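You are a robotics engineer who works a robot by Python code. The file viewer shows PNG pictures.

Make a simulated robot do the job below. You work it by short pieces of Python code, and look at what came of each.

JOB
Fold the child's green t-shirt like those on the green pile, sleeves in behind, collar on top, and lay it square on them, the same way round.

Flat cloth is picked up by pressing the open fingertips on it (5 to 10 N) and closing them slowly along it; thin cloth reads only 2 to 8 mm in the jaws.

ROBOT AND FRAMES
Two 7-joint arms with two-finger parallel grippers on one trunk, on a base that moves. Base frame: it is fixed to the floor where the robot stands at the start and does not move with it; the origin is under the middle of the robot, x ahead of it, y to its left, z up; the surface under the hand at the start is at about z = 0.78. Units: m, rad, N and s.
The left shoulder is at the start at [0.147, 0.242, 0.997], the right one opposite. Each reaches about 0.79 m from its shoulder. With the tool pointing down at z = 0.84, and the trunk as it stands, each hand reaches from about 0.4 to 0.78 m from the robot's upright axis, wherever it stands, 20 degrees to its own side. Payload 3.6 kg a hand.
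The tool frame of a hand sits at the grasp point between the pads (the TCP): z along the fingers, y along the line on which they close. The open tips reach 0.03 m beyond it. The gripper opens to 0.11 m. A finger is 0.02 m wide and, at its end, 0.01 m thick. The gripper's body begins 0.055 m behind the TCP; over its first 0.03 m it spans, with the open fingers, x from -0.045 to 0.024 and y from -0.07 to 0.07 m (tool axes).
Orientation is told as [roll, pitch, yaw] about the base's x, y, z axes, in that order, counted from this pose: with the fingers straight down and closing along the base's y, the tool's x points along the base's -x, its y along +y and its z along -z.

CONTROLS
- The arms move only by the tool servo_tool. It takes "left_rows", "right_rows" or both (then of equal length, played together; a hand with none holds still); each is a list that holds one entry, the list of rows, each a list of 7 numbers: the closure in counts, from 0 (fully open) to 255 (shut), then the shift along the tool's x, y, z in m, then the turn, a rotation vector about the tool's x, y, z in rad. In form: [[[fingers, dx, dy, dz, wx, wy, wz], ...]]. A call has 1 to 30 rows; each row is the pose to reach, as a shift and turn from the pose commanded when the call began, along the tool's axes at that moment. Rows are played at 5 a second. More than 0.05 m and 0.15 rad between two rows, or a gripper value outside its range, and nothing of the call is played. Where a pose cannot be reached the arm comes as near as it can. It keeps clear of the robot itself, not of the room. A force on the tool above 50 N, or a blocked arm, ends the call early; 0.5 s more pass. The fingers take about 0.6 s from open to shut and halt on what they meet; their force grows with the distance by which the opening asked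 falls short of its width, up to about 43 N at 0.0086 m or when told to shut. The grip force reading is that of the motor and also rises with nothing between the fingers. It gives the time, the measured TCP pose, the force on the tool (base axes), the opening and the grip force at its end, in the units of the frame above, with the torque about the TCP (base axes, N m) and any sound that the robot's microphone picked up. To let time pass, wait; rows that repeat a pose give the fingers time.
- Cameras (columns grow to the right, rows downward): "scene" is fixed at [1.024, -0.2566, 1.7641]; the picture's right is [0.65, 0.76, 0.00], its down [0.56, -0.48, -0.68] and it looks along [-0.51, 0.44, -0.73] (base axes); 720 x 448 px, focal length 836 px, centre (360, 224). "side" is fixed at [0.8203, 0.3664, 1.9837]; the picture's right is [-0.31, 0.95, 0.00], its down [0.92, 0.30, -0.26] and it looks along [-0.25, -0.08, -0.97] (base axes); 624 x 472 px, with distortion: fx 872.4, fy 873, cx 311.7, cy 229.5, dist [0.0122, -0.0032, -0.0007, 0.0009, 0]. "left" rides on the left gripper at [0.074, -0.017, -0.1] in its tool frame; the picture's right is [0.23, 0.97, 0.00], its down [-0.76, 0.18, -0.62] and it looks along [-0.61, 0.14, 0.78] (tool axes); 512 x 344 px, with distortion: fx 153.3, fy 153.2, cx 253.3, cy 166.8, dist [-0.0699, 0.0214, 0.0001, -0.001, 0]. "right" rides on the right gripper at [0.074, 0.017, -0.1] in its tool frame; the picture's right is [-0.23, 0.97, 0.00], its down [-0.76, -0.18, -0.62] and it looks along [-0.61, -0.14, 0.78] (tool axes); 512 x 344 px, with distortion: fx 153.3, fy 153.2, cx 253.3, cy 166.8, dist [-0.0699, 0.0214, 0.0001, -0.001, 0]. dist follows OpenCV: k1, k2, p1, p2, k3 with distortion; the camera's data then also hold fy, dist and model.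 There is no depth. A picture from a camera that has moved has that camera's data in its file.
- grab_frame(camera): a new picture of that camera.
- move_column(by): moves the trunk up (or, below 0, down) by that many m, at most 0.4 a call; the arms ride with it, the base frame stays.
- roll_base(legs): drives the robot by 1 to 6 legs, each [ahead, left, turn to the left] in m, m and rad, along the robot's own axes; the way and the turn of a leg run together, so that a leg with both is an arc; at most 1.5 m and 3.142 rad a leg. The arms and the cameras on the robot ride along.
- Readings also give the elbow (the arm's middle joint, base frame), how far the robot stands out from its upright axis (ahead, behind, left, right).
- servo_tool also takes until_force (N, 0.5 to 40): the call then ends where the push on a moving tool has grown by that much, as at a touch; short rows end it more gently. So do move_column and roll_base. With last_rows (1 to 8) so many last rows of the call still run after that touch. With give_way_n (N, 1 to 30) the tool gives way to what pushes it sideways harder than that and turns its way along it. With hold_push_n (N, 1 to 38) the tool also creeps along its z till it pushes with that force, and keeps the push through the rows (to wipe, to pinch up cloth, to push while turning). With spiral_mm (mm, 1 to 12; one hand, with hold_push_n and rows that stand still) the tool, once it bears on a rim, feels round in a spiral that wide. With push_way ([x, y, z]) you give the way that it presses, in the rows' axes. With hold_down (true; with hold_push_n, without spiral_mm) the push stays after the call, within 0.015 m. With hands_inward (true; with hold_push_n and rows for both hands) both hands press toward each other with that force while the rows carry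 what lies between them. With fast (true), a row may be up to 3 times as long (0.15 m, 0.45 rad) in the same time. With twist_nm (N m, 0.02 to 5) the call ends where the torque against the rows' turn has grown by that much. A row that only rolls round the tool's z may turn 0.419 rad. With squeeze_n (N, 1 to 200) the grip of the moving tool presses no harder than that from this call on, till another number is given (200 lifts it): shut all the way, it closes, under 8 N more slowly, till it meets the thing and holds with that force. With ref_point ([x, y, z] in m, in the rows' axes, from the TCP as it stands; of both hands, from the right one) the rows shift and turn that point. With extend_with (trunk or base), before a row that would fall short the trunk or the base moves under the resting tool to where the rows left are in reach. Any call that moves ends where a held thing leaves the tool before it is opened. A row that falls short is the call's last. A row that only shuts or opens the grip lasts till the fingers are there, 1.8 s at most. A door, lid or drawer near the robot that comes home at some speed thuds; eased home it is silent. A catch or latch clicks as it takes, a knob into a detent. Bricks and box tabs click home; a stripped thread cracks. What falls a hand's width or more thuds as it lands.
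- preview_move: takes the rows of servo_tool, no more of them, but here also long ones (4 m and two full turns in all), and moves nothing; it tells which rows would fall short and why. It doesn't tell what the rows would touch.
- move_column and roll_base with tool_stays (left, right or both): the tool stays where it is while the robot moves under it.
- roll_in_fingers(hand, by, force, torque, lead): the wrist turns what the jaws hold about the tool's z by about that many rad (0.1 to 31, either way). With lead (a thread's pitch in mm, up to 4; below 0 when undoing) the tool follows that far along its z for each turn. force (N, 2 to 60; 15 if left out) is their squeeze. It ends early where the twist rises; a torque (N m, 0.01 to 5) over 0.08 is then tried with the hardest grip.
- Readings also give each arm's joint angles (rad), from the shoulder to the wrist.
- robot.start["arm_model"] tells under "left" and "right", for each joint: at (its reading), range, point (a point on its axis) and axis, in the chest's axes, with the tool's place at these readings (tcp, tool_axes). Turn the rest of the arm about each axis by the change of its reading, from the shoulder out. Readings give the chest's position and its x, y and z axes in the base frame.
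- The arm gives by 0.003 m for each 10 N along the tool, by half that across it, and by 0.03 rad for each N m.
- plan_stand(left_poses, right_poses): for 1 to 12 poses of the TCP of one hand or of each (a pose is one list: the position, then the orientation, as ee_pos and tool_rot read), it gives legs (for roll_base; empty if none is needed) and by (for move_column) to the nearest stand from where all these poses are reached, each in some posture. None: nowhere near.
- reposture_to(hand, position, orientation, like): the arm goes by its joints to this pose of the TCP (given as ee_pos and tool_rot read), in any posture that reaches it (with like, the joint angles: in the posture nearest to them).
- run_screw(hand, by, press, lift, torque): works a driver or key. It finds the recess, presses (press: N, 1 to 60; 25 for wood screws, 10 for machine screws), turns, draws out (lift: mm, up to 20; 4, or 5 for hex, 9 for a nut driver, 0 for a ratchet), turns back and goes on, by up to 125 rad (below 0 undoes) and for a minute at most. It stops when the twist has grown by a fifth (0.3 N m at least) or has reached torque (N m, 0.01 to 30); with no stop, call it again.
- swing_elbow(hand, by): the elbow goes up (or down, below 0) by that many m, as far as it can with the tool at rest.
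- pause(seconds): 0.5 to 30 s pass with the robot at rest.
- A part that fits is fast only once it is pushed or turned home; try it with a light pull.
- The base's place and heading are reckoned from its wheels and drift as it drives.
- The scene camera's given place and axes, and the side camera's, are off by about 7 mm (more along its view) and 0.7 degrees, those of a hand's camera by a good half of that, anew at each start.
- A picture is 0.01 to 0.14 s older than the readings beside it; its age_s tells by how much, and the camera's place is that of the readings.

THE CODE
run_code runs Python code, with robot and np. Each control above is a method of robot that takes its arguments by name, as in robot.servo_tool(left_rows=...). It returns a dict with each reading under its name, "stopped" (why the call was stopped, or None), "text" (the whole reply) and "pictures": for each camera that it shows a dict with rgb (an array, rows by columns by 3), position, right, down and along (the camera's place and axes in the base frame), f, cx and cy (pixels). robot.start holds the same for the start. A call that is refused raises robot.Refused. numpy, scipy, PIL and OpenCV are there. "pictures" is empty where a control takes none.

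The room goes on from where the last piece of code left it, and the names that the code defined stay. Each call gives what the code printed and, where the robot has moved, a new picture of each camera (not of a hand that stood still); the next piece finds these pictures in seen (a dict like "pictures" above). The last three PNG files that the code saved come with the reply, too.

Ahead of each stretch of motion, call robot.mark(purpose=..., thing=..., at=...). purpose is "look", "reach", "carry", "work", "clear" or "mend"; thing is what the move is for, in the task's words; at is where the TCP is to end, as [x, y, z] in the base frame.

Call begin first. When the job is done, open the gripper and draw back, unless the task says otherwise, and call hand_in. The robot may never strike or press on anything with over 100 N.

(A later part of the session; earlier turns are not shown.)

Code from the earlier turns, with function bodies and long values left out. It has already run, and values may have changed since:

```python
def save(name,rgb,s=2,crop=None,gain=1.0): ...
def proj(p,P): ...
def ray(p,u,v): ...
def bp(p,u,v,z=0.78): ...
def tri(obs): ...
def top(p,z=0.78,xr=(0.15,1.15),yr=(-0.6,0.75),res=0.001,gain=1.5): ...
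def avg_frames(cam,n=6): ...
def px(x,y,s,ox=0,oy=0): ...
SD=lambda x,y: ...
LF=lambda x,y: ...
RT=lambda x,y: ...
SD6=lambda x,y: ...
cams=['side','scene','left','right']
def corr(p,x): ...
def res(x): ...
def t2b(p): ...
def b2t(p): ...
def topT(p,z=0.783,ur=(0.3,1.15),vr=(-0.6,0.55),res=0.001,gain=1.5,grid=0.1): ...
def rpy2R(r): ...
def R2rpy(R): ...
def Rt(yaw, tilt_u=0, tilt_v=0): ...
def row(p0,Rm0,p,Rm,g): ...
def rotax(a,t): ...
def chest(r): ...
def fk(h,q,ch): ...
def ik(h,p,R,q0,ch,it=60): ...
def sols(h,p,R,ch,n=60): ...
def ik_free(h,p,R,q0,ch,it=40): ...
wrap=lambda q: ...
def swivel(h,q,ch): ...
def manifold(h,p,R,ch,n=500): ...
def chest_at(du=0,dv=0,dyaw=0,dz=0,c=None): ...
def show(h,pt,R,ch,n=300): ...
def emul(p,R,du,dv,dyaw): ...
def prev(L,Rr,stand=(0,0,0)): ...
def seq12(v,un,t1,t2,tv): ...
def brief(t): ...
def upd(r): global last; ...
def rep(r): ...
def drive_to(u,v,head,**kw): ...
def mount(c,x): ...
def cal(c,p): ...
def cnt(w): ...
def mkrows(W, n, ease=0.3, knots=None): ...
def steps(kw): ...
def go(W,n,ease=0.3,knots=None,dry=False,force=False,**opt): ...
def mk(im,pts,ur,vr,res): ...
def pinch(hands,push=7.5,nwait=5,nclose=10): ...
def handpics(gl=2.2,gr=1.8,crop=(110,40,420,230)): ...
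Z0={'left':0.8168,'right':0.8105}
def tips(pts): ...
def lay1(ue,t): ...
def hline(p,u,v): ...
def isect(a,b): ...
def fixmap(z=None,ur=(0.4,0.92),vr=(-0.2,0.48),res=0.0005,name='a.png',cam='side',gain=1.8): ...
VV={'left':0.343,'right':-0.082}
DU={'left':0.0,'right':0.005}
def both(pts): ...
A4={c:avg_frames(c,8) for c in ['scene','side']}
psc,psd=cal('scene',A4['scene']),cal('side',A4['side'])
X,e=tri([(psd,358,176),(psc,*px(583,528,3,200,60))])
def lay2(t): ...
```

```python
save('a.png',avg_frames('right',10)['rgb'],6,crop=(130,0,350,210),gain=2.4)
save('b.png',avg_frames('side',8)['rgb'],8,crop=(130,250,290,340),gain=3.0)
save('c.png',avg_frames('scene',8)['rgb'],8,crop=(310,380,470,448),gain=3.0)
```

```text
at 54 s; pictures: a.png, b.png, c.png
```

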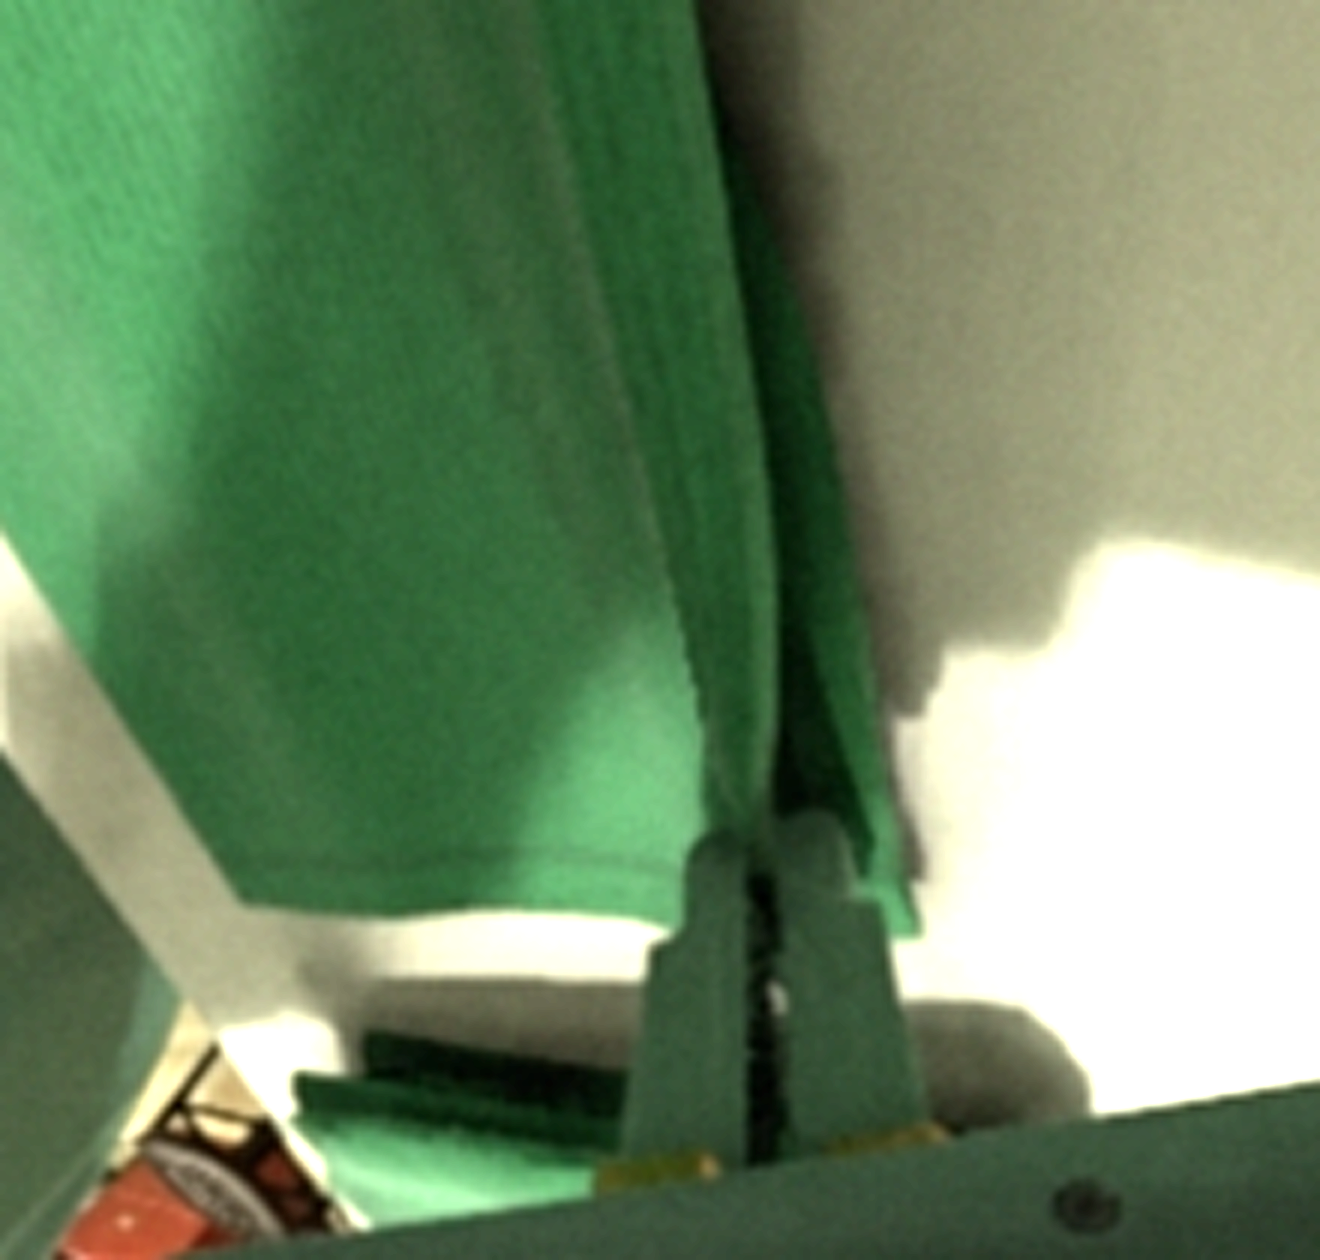

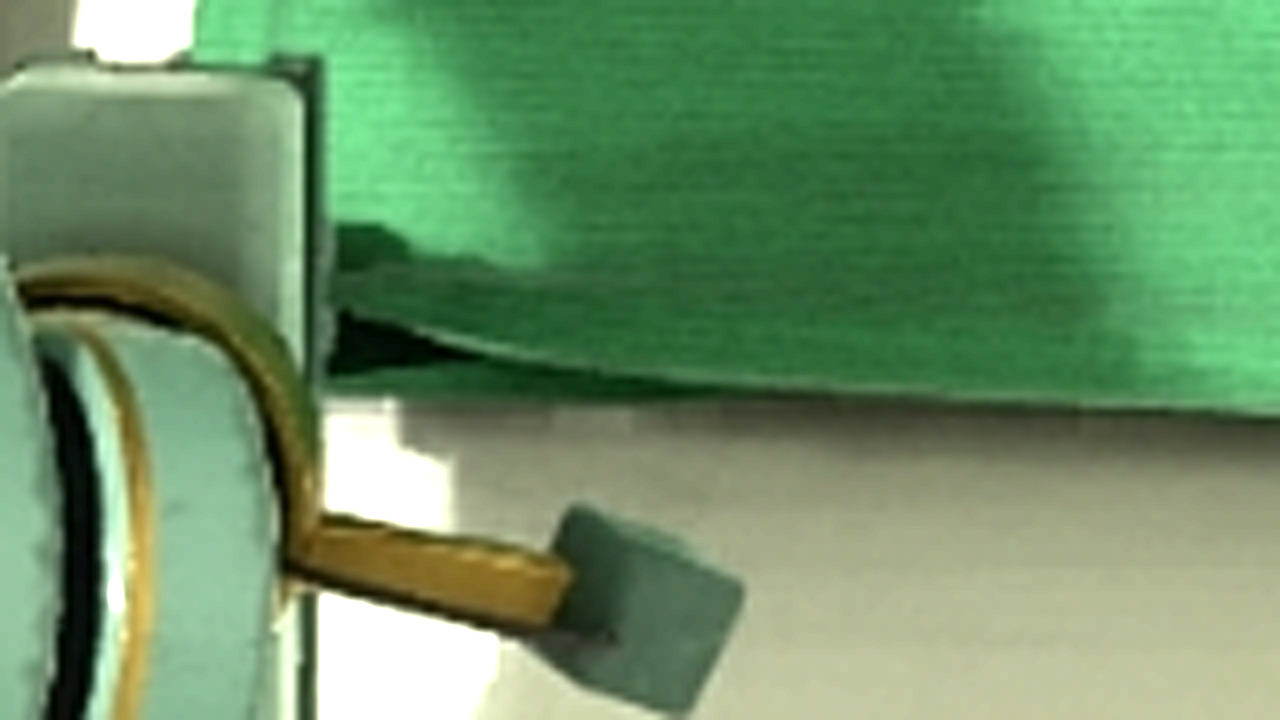

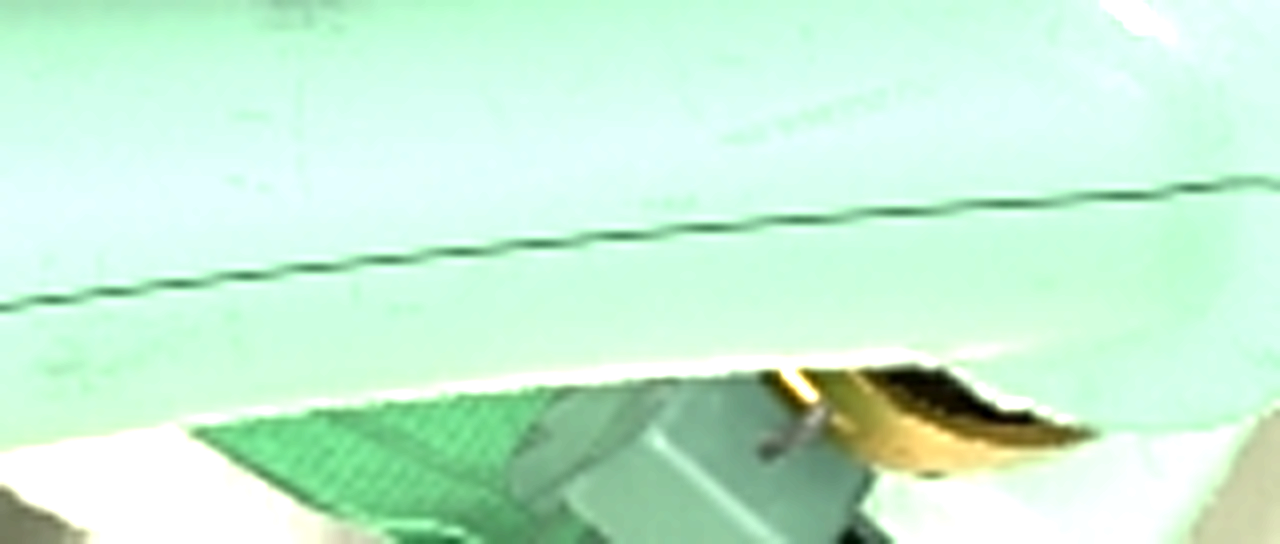

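```python
sc_=avg_frames('scene',12)['rgb']
def gam(rgb,g=0.6,k=1.0): return (np.clip((rgb/255.*k),0,1)**g*255).astype(np.uint8)
save('a.png',gam(sc_,0.6,1.5),9,crop=(430,220,560,360))
save('b.png',gam(avg_frames('side',12)['rgb'],0.6,1.5),6,crop=(160,270,420,330))
save('c.png',gam(avg_frames('right',16)['rgb'],0.55,1.6),9,crop=(220,0,310,170))
```

```text
at 54 s; pictures: a.png, b.png, c.png
```

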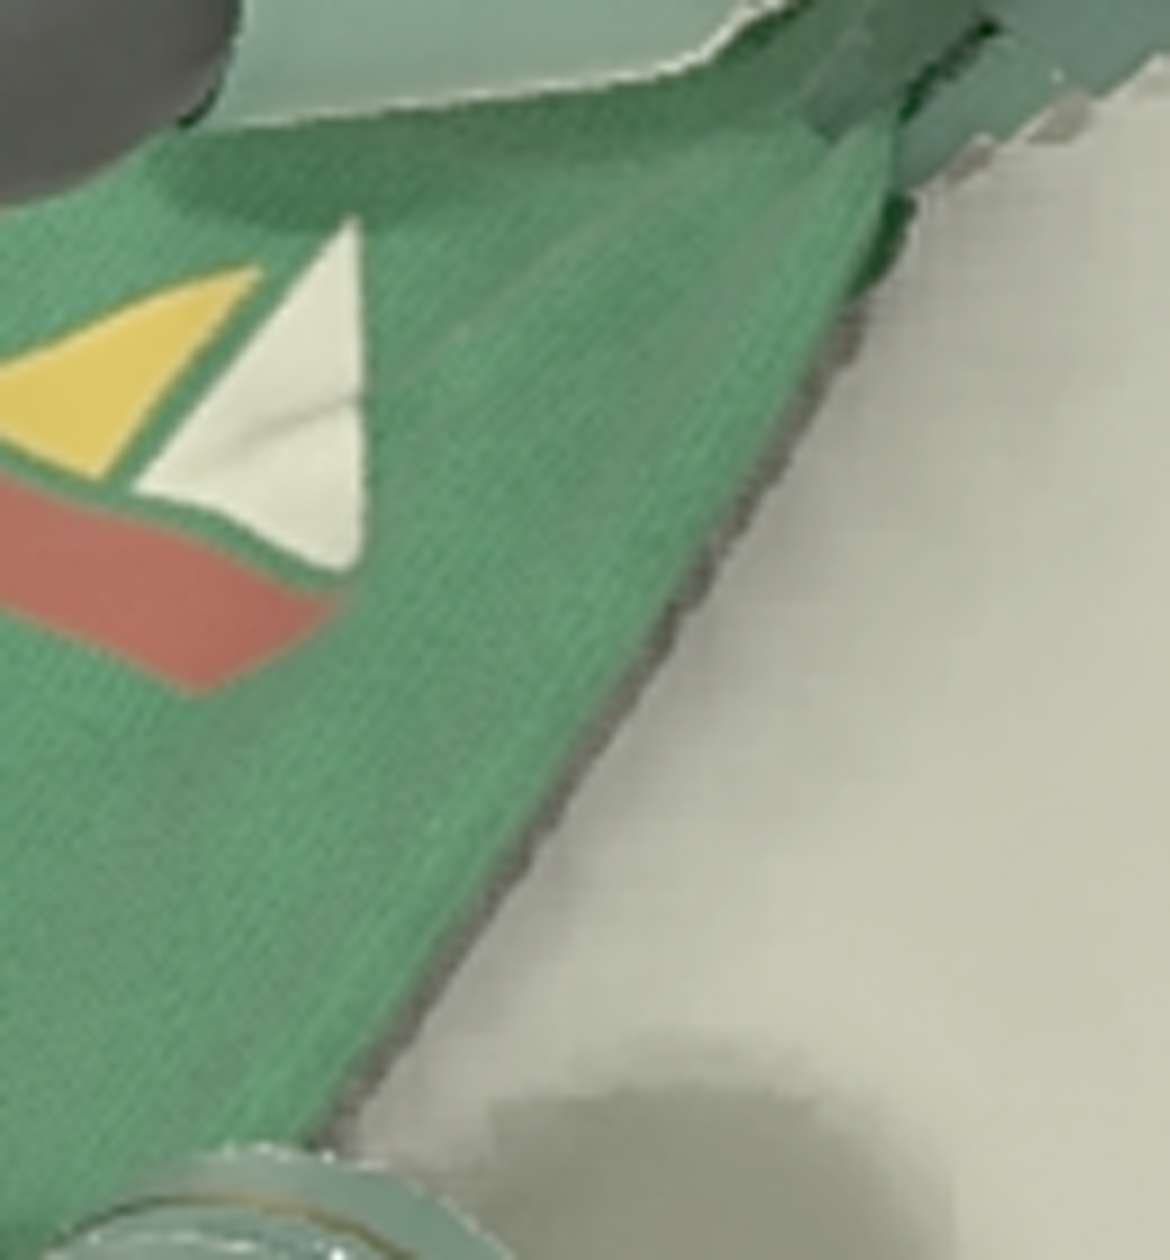

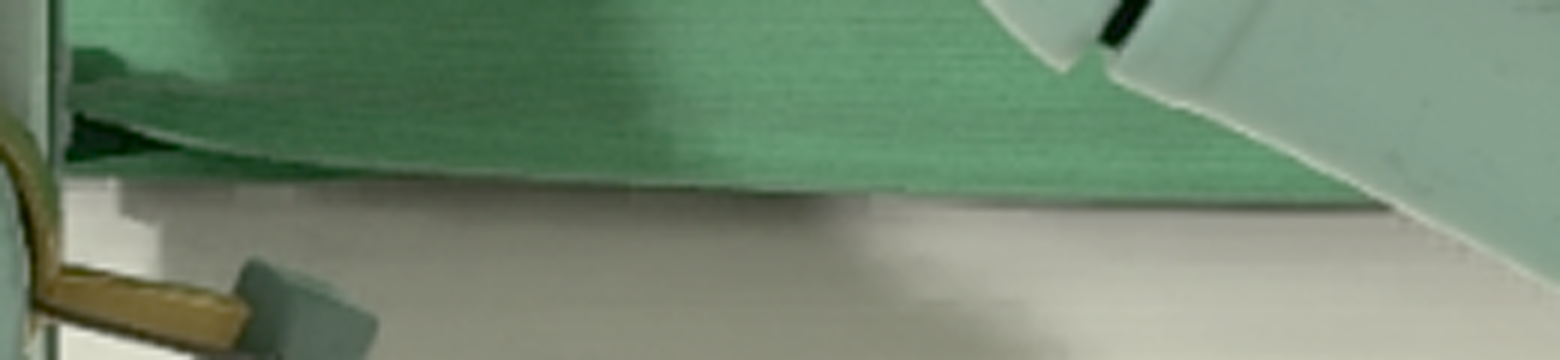

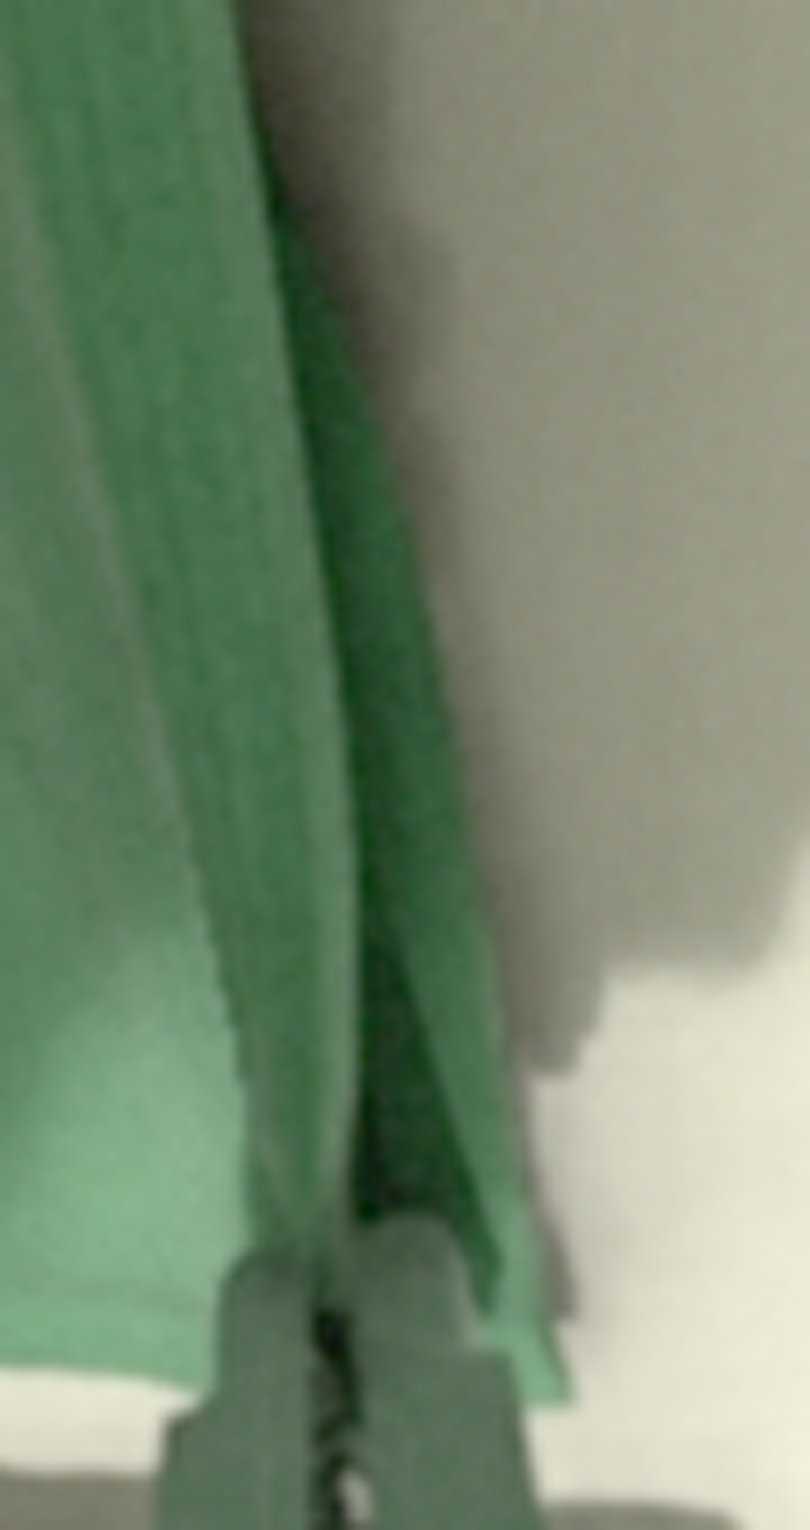

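```python
robot.mark(purpose='mend',thing="child's green t-shirt: draw the bulge out of the far side fold",at=list(map(float,t2b([0.66,0.345,0.827]))))
r=go(tips([(0.612,0.042,-24,0.002,255),(0.568,0.068,-24,0.002,255)]),9,ease=0.3)
save('a.png',gam(avg_frames('scene',8)['rgb'],0.7,1.5),4,crop=(260,170,600,448))
save('b.png',gam(avg_frames('side',8)['rgb'],0.7,1.5),4,crop=(130,150,530,340))
save('c.png',gam(avg_frames('right',10)['rgb'],0.6,1.5),6,crop=(150,0,350,190))
```

```text
[('left_rows', 0.014, 0.003), ('right_rows', 0.014, 0.003)] every row is in reach
t 56.7 stopped None
left uvz [0.5808 0.3452 0.8822] z [-0.41 -0.   -0.91] x [-0.  1.  0.] F [ 0.4 -0.9 -0.1] w 0.0036 g 42.6 q [2.225, -0.113, 1.709, 1.663, 0.281, 1.866, -0.356] elb [0.573 0.069 1.084]
right uvz [ 0.5861 -0.0835  0.8758] z [-0.41 -0.   -0.91] x [-0.  1. -0.] F [-0.5  0.9 -0.1] w 0.0034 g 42.9 q [1.939, -0.143, -1.393, 1.155, -2.162, 2.423, -1.248] elb [ 0.521 -0.331  1.005]
at 57 s; pictures: scene, right, left, side, a.png, b.png, c.png
```

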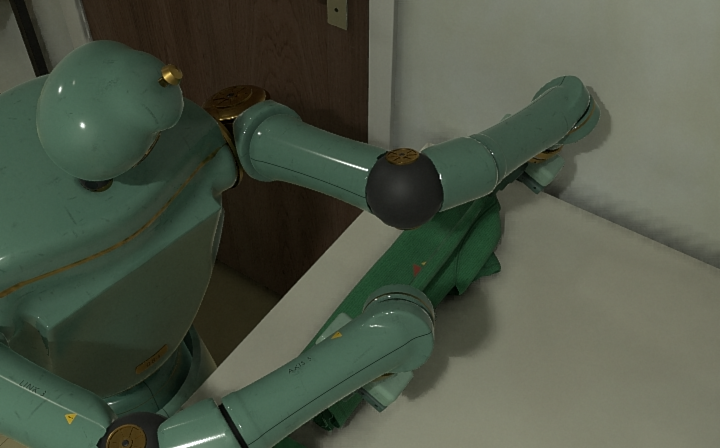

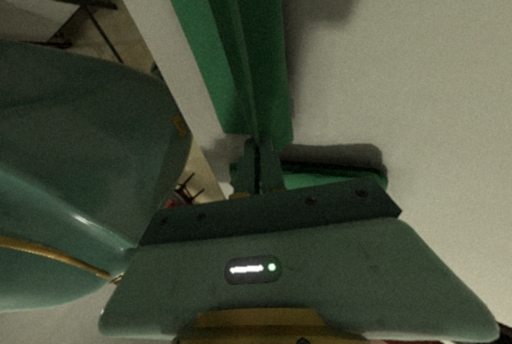

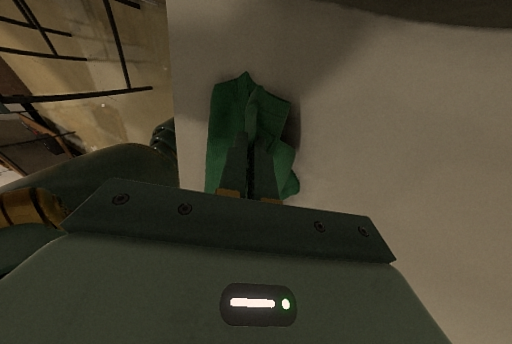

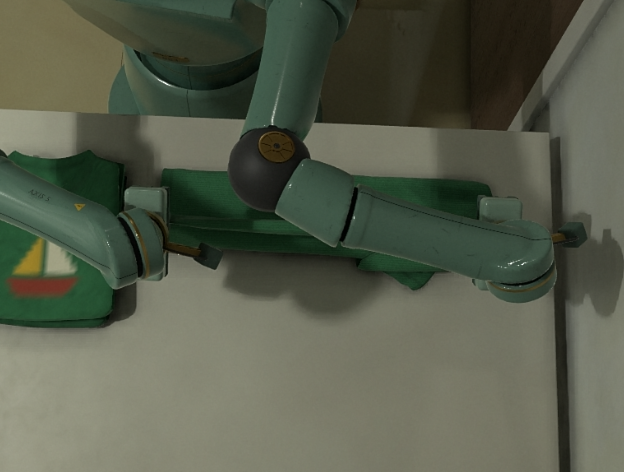

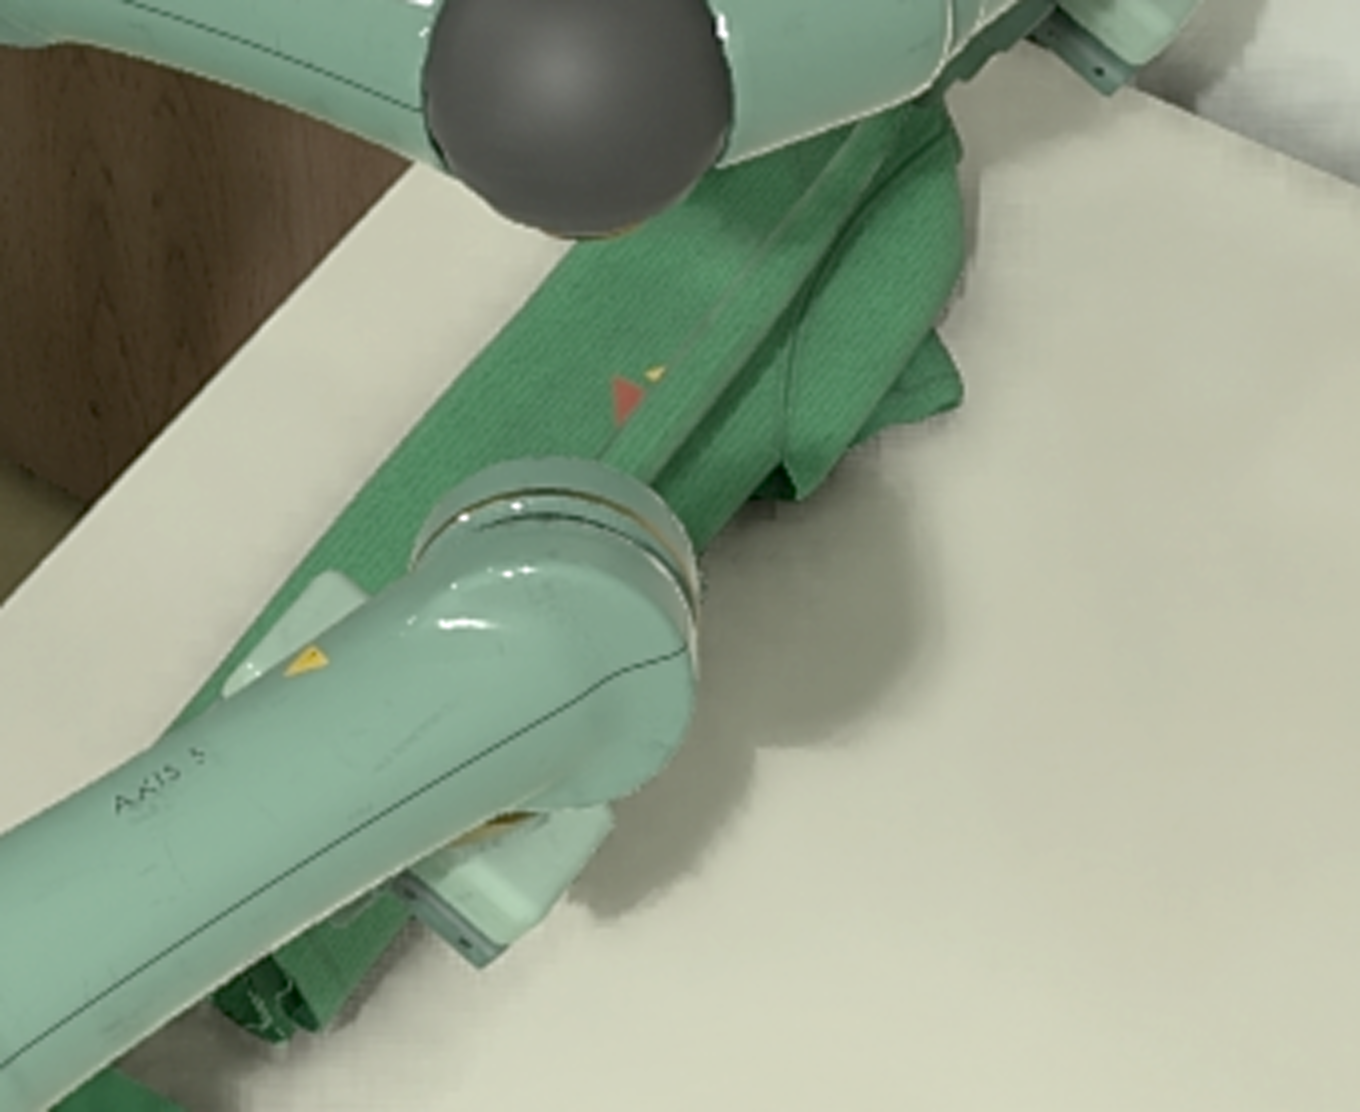

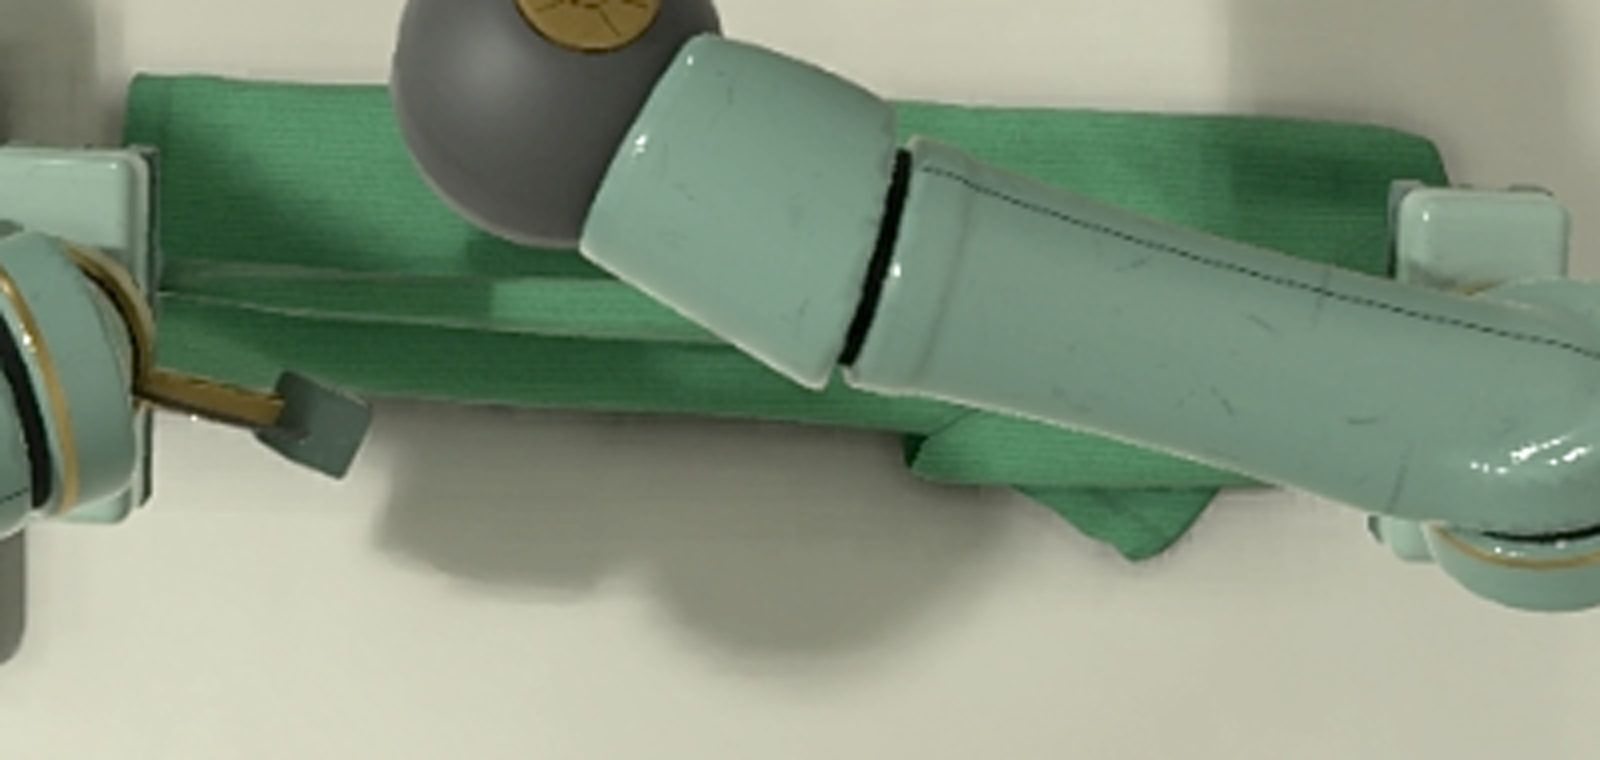

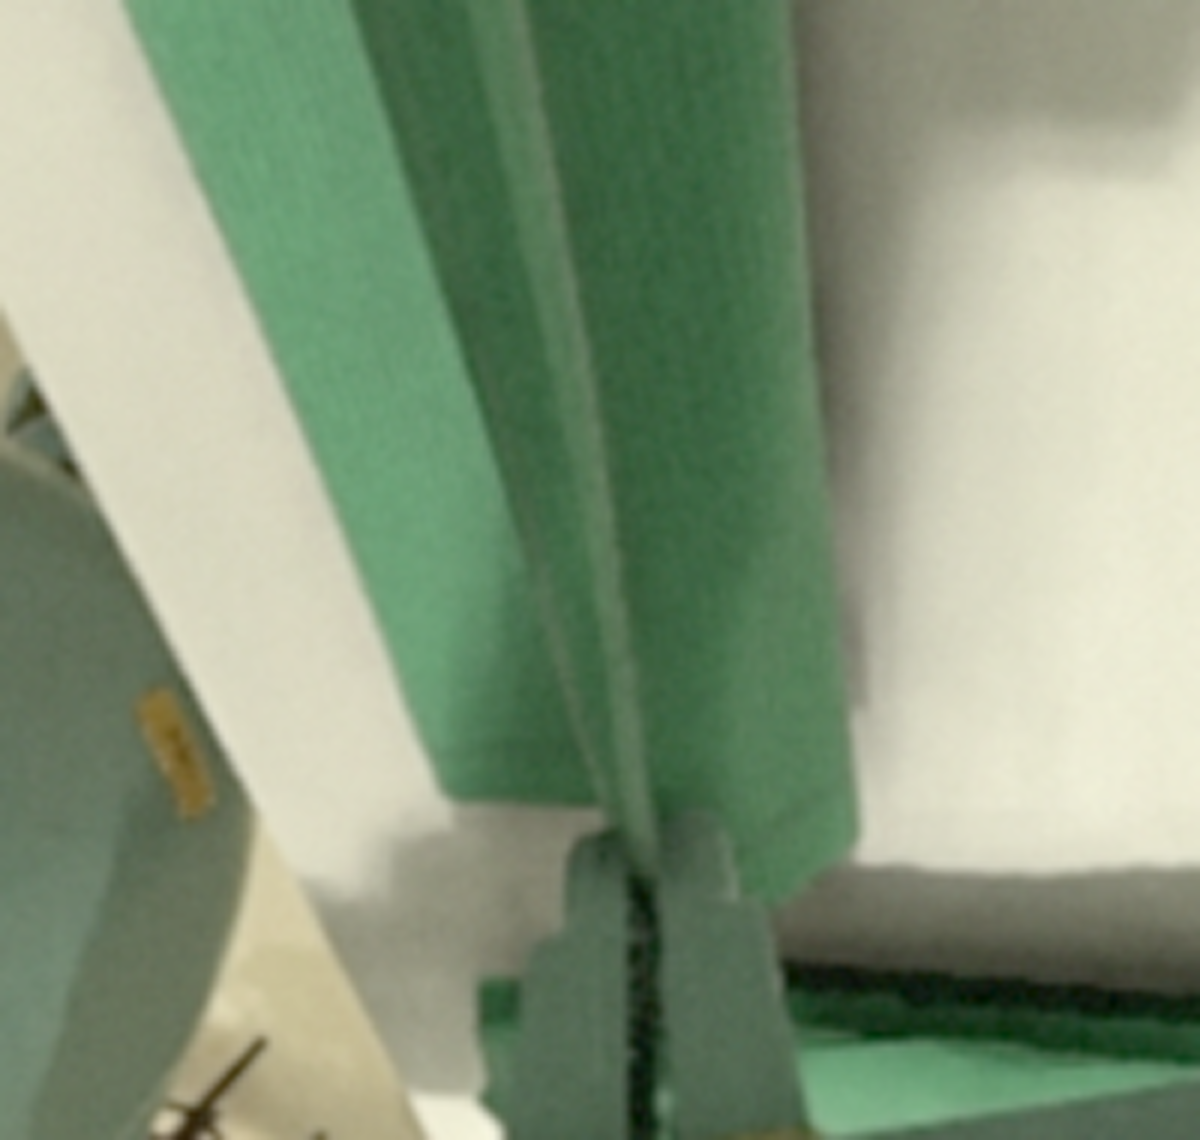

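```python
A5={c:cal(c,avg_frames(c,6)) for c in cams}
X,e=tri([(A5['scene'],339.2,427.2),(A5['right'],293,140.5)]);print('flap corner',b2t(X).round(3),np.round(e,4))
X,e=tri([(A5['scene'],459,294),(A5['side'],358.6,268.6)]);print('sleeve bulge',b2t(X).round(3),np.round(e,4))
X,e=tri([(A5['scene'],*px(783,462,4,260,170)),(A5['side'],*px(925,437,4,130,150))]);print('pit',b2t(X).round(3),np.round(e,4))
save('a.png',gam(A5['scene']['rgb'],0.6,1.8),14,crop=(300,385,375,440))
save('b.png',gam(A5['left']['rgb'],0.6,1.8),8,crop=(190,55,320,210))
save('c.png',gam(A5['scene']['rgb'],0.6,1.6),10,crop=(420,180,520,315))
```

```text
flap corner [ 0.6   -0.102  0.812] [0.0024 0.0024]
sleeve bulge [0.613 0.187 0.79 ] [0.0012 0.0012]
pit [0.604 0.189 0.803] [0.0001 0.0001]
at 57 s; pictures: a.png, b.png, c.png
```

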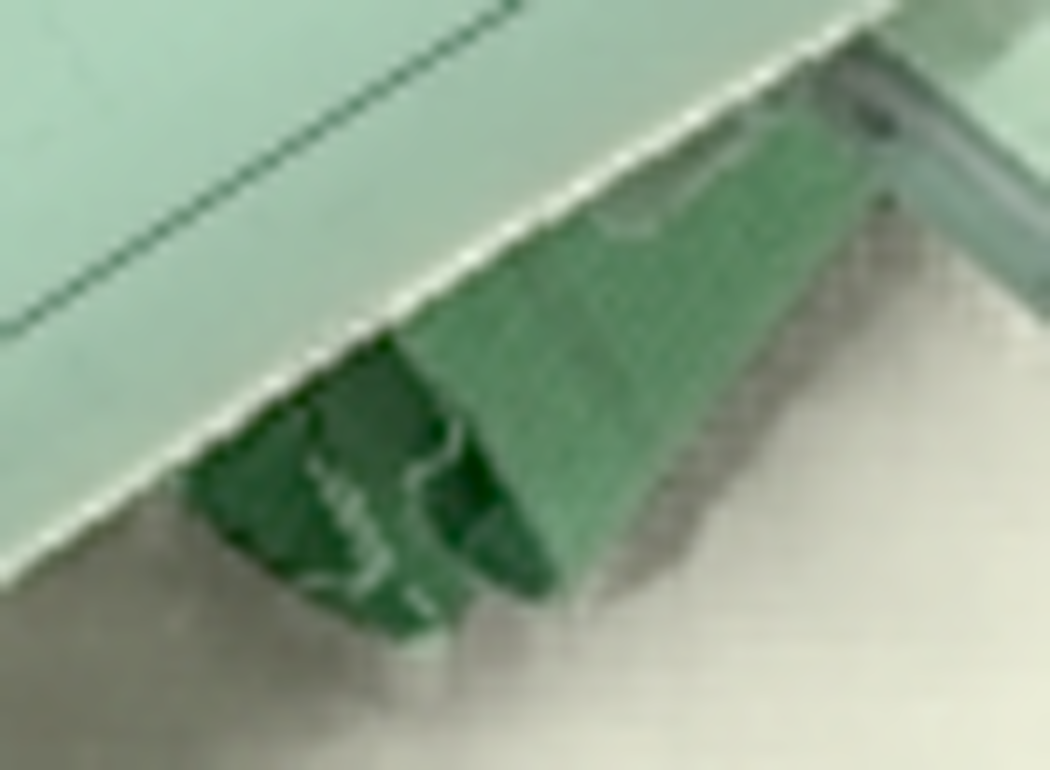

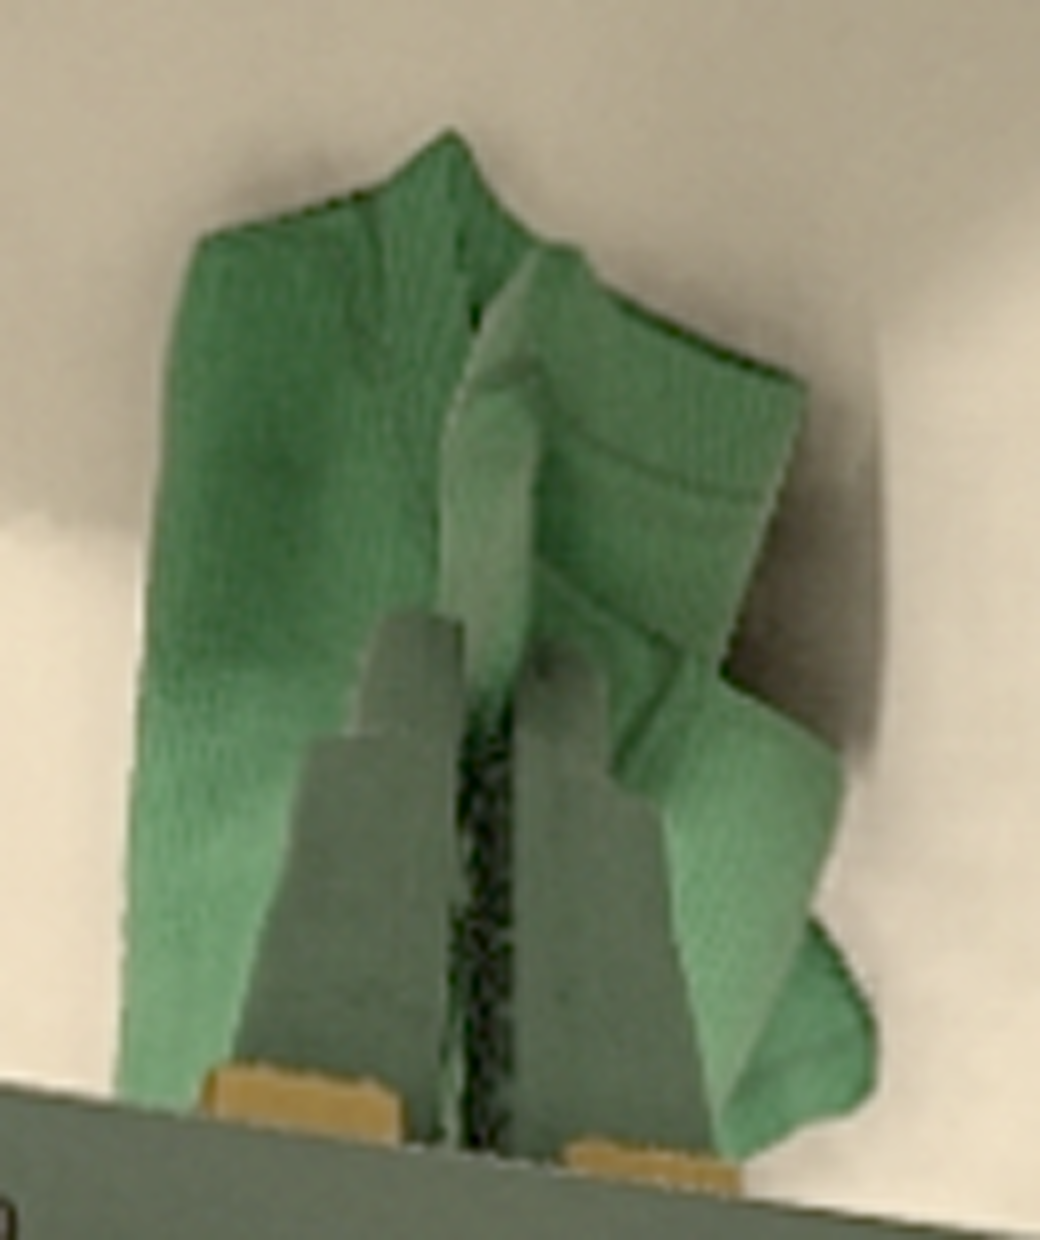

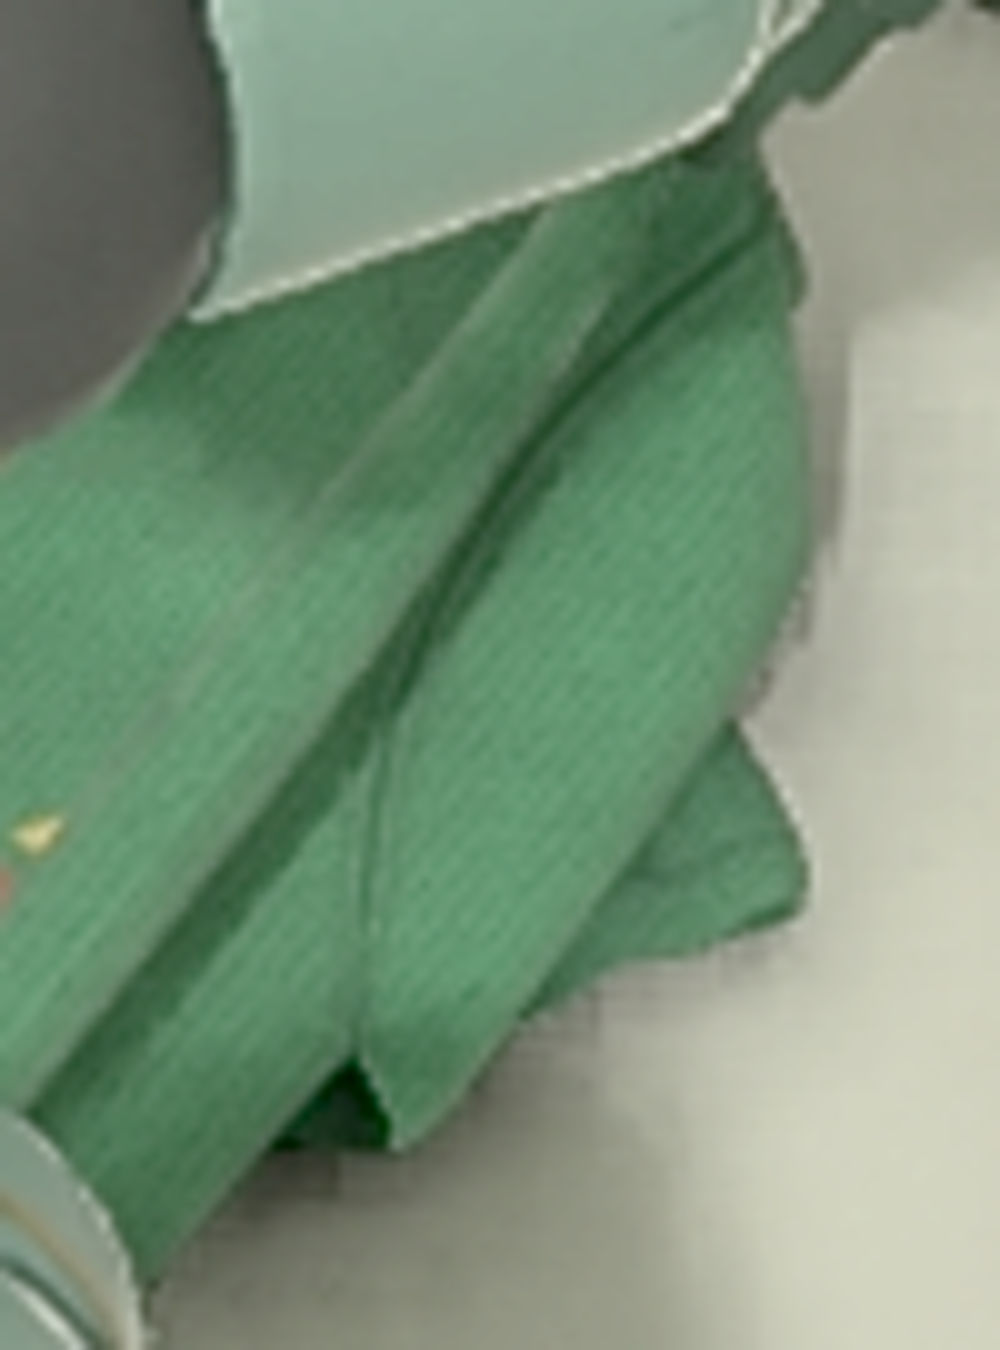

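```python
r=go(tips([(0.586,0.052,-24,0.002,255),(0.613,0.040,-24,0.002,255),(0.636,0.025,-23,0.002,255),(0.651,0.014,-21,0.002,255)]),12,ease=0.25)
p=fixmap(name='a.png')
save('b.png',gam(avg_frames('scene',8)['rgb'],0.7,1.5),4,crop=(270,170,660,448))
save('c.png',gam(avg_frames('right',10)['rgb'],0.6,1.5),6,crop=(130,0,350,190))
```

```text
[('left_rows', 0.01, 0.017), ('right_rows', 0.01, 0.017)] every row is in reach
t 59.6 stopped None
left uvz [0.6613 0.3447 0.8288] z [-0.36 -0.   -0.93] x [ 0.  1. -0.] F [ 0.3 -0.8  0.2] w 0.0036 g 42.8 q [2.093, -0.024, 1.763, 1.349, 0.419, 1.923, -0.183] elb [0.585 0.096 1.043]
right uvz [ 0.6667 -0.0836  0.8227] z [-0.36 -0.   -0.93] x [ 0.  1. -0.] F [0.1 1.  0.4] w 0.0034 g 43.0 q [1.93, -0.372, -1.55, 0.529, -2.196, 2.335, -1.634] elb [ 0.505 -0.26   0.999]
at 60 s; pictures: scene, right, left, side, a.png, b.png, c.png
```

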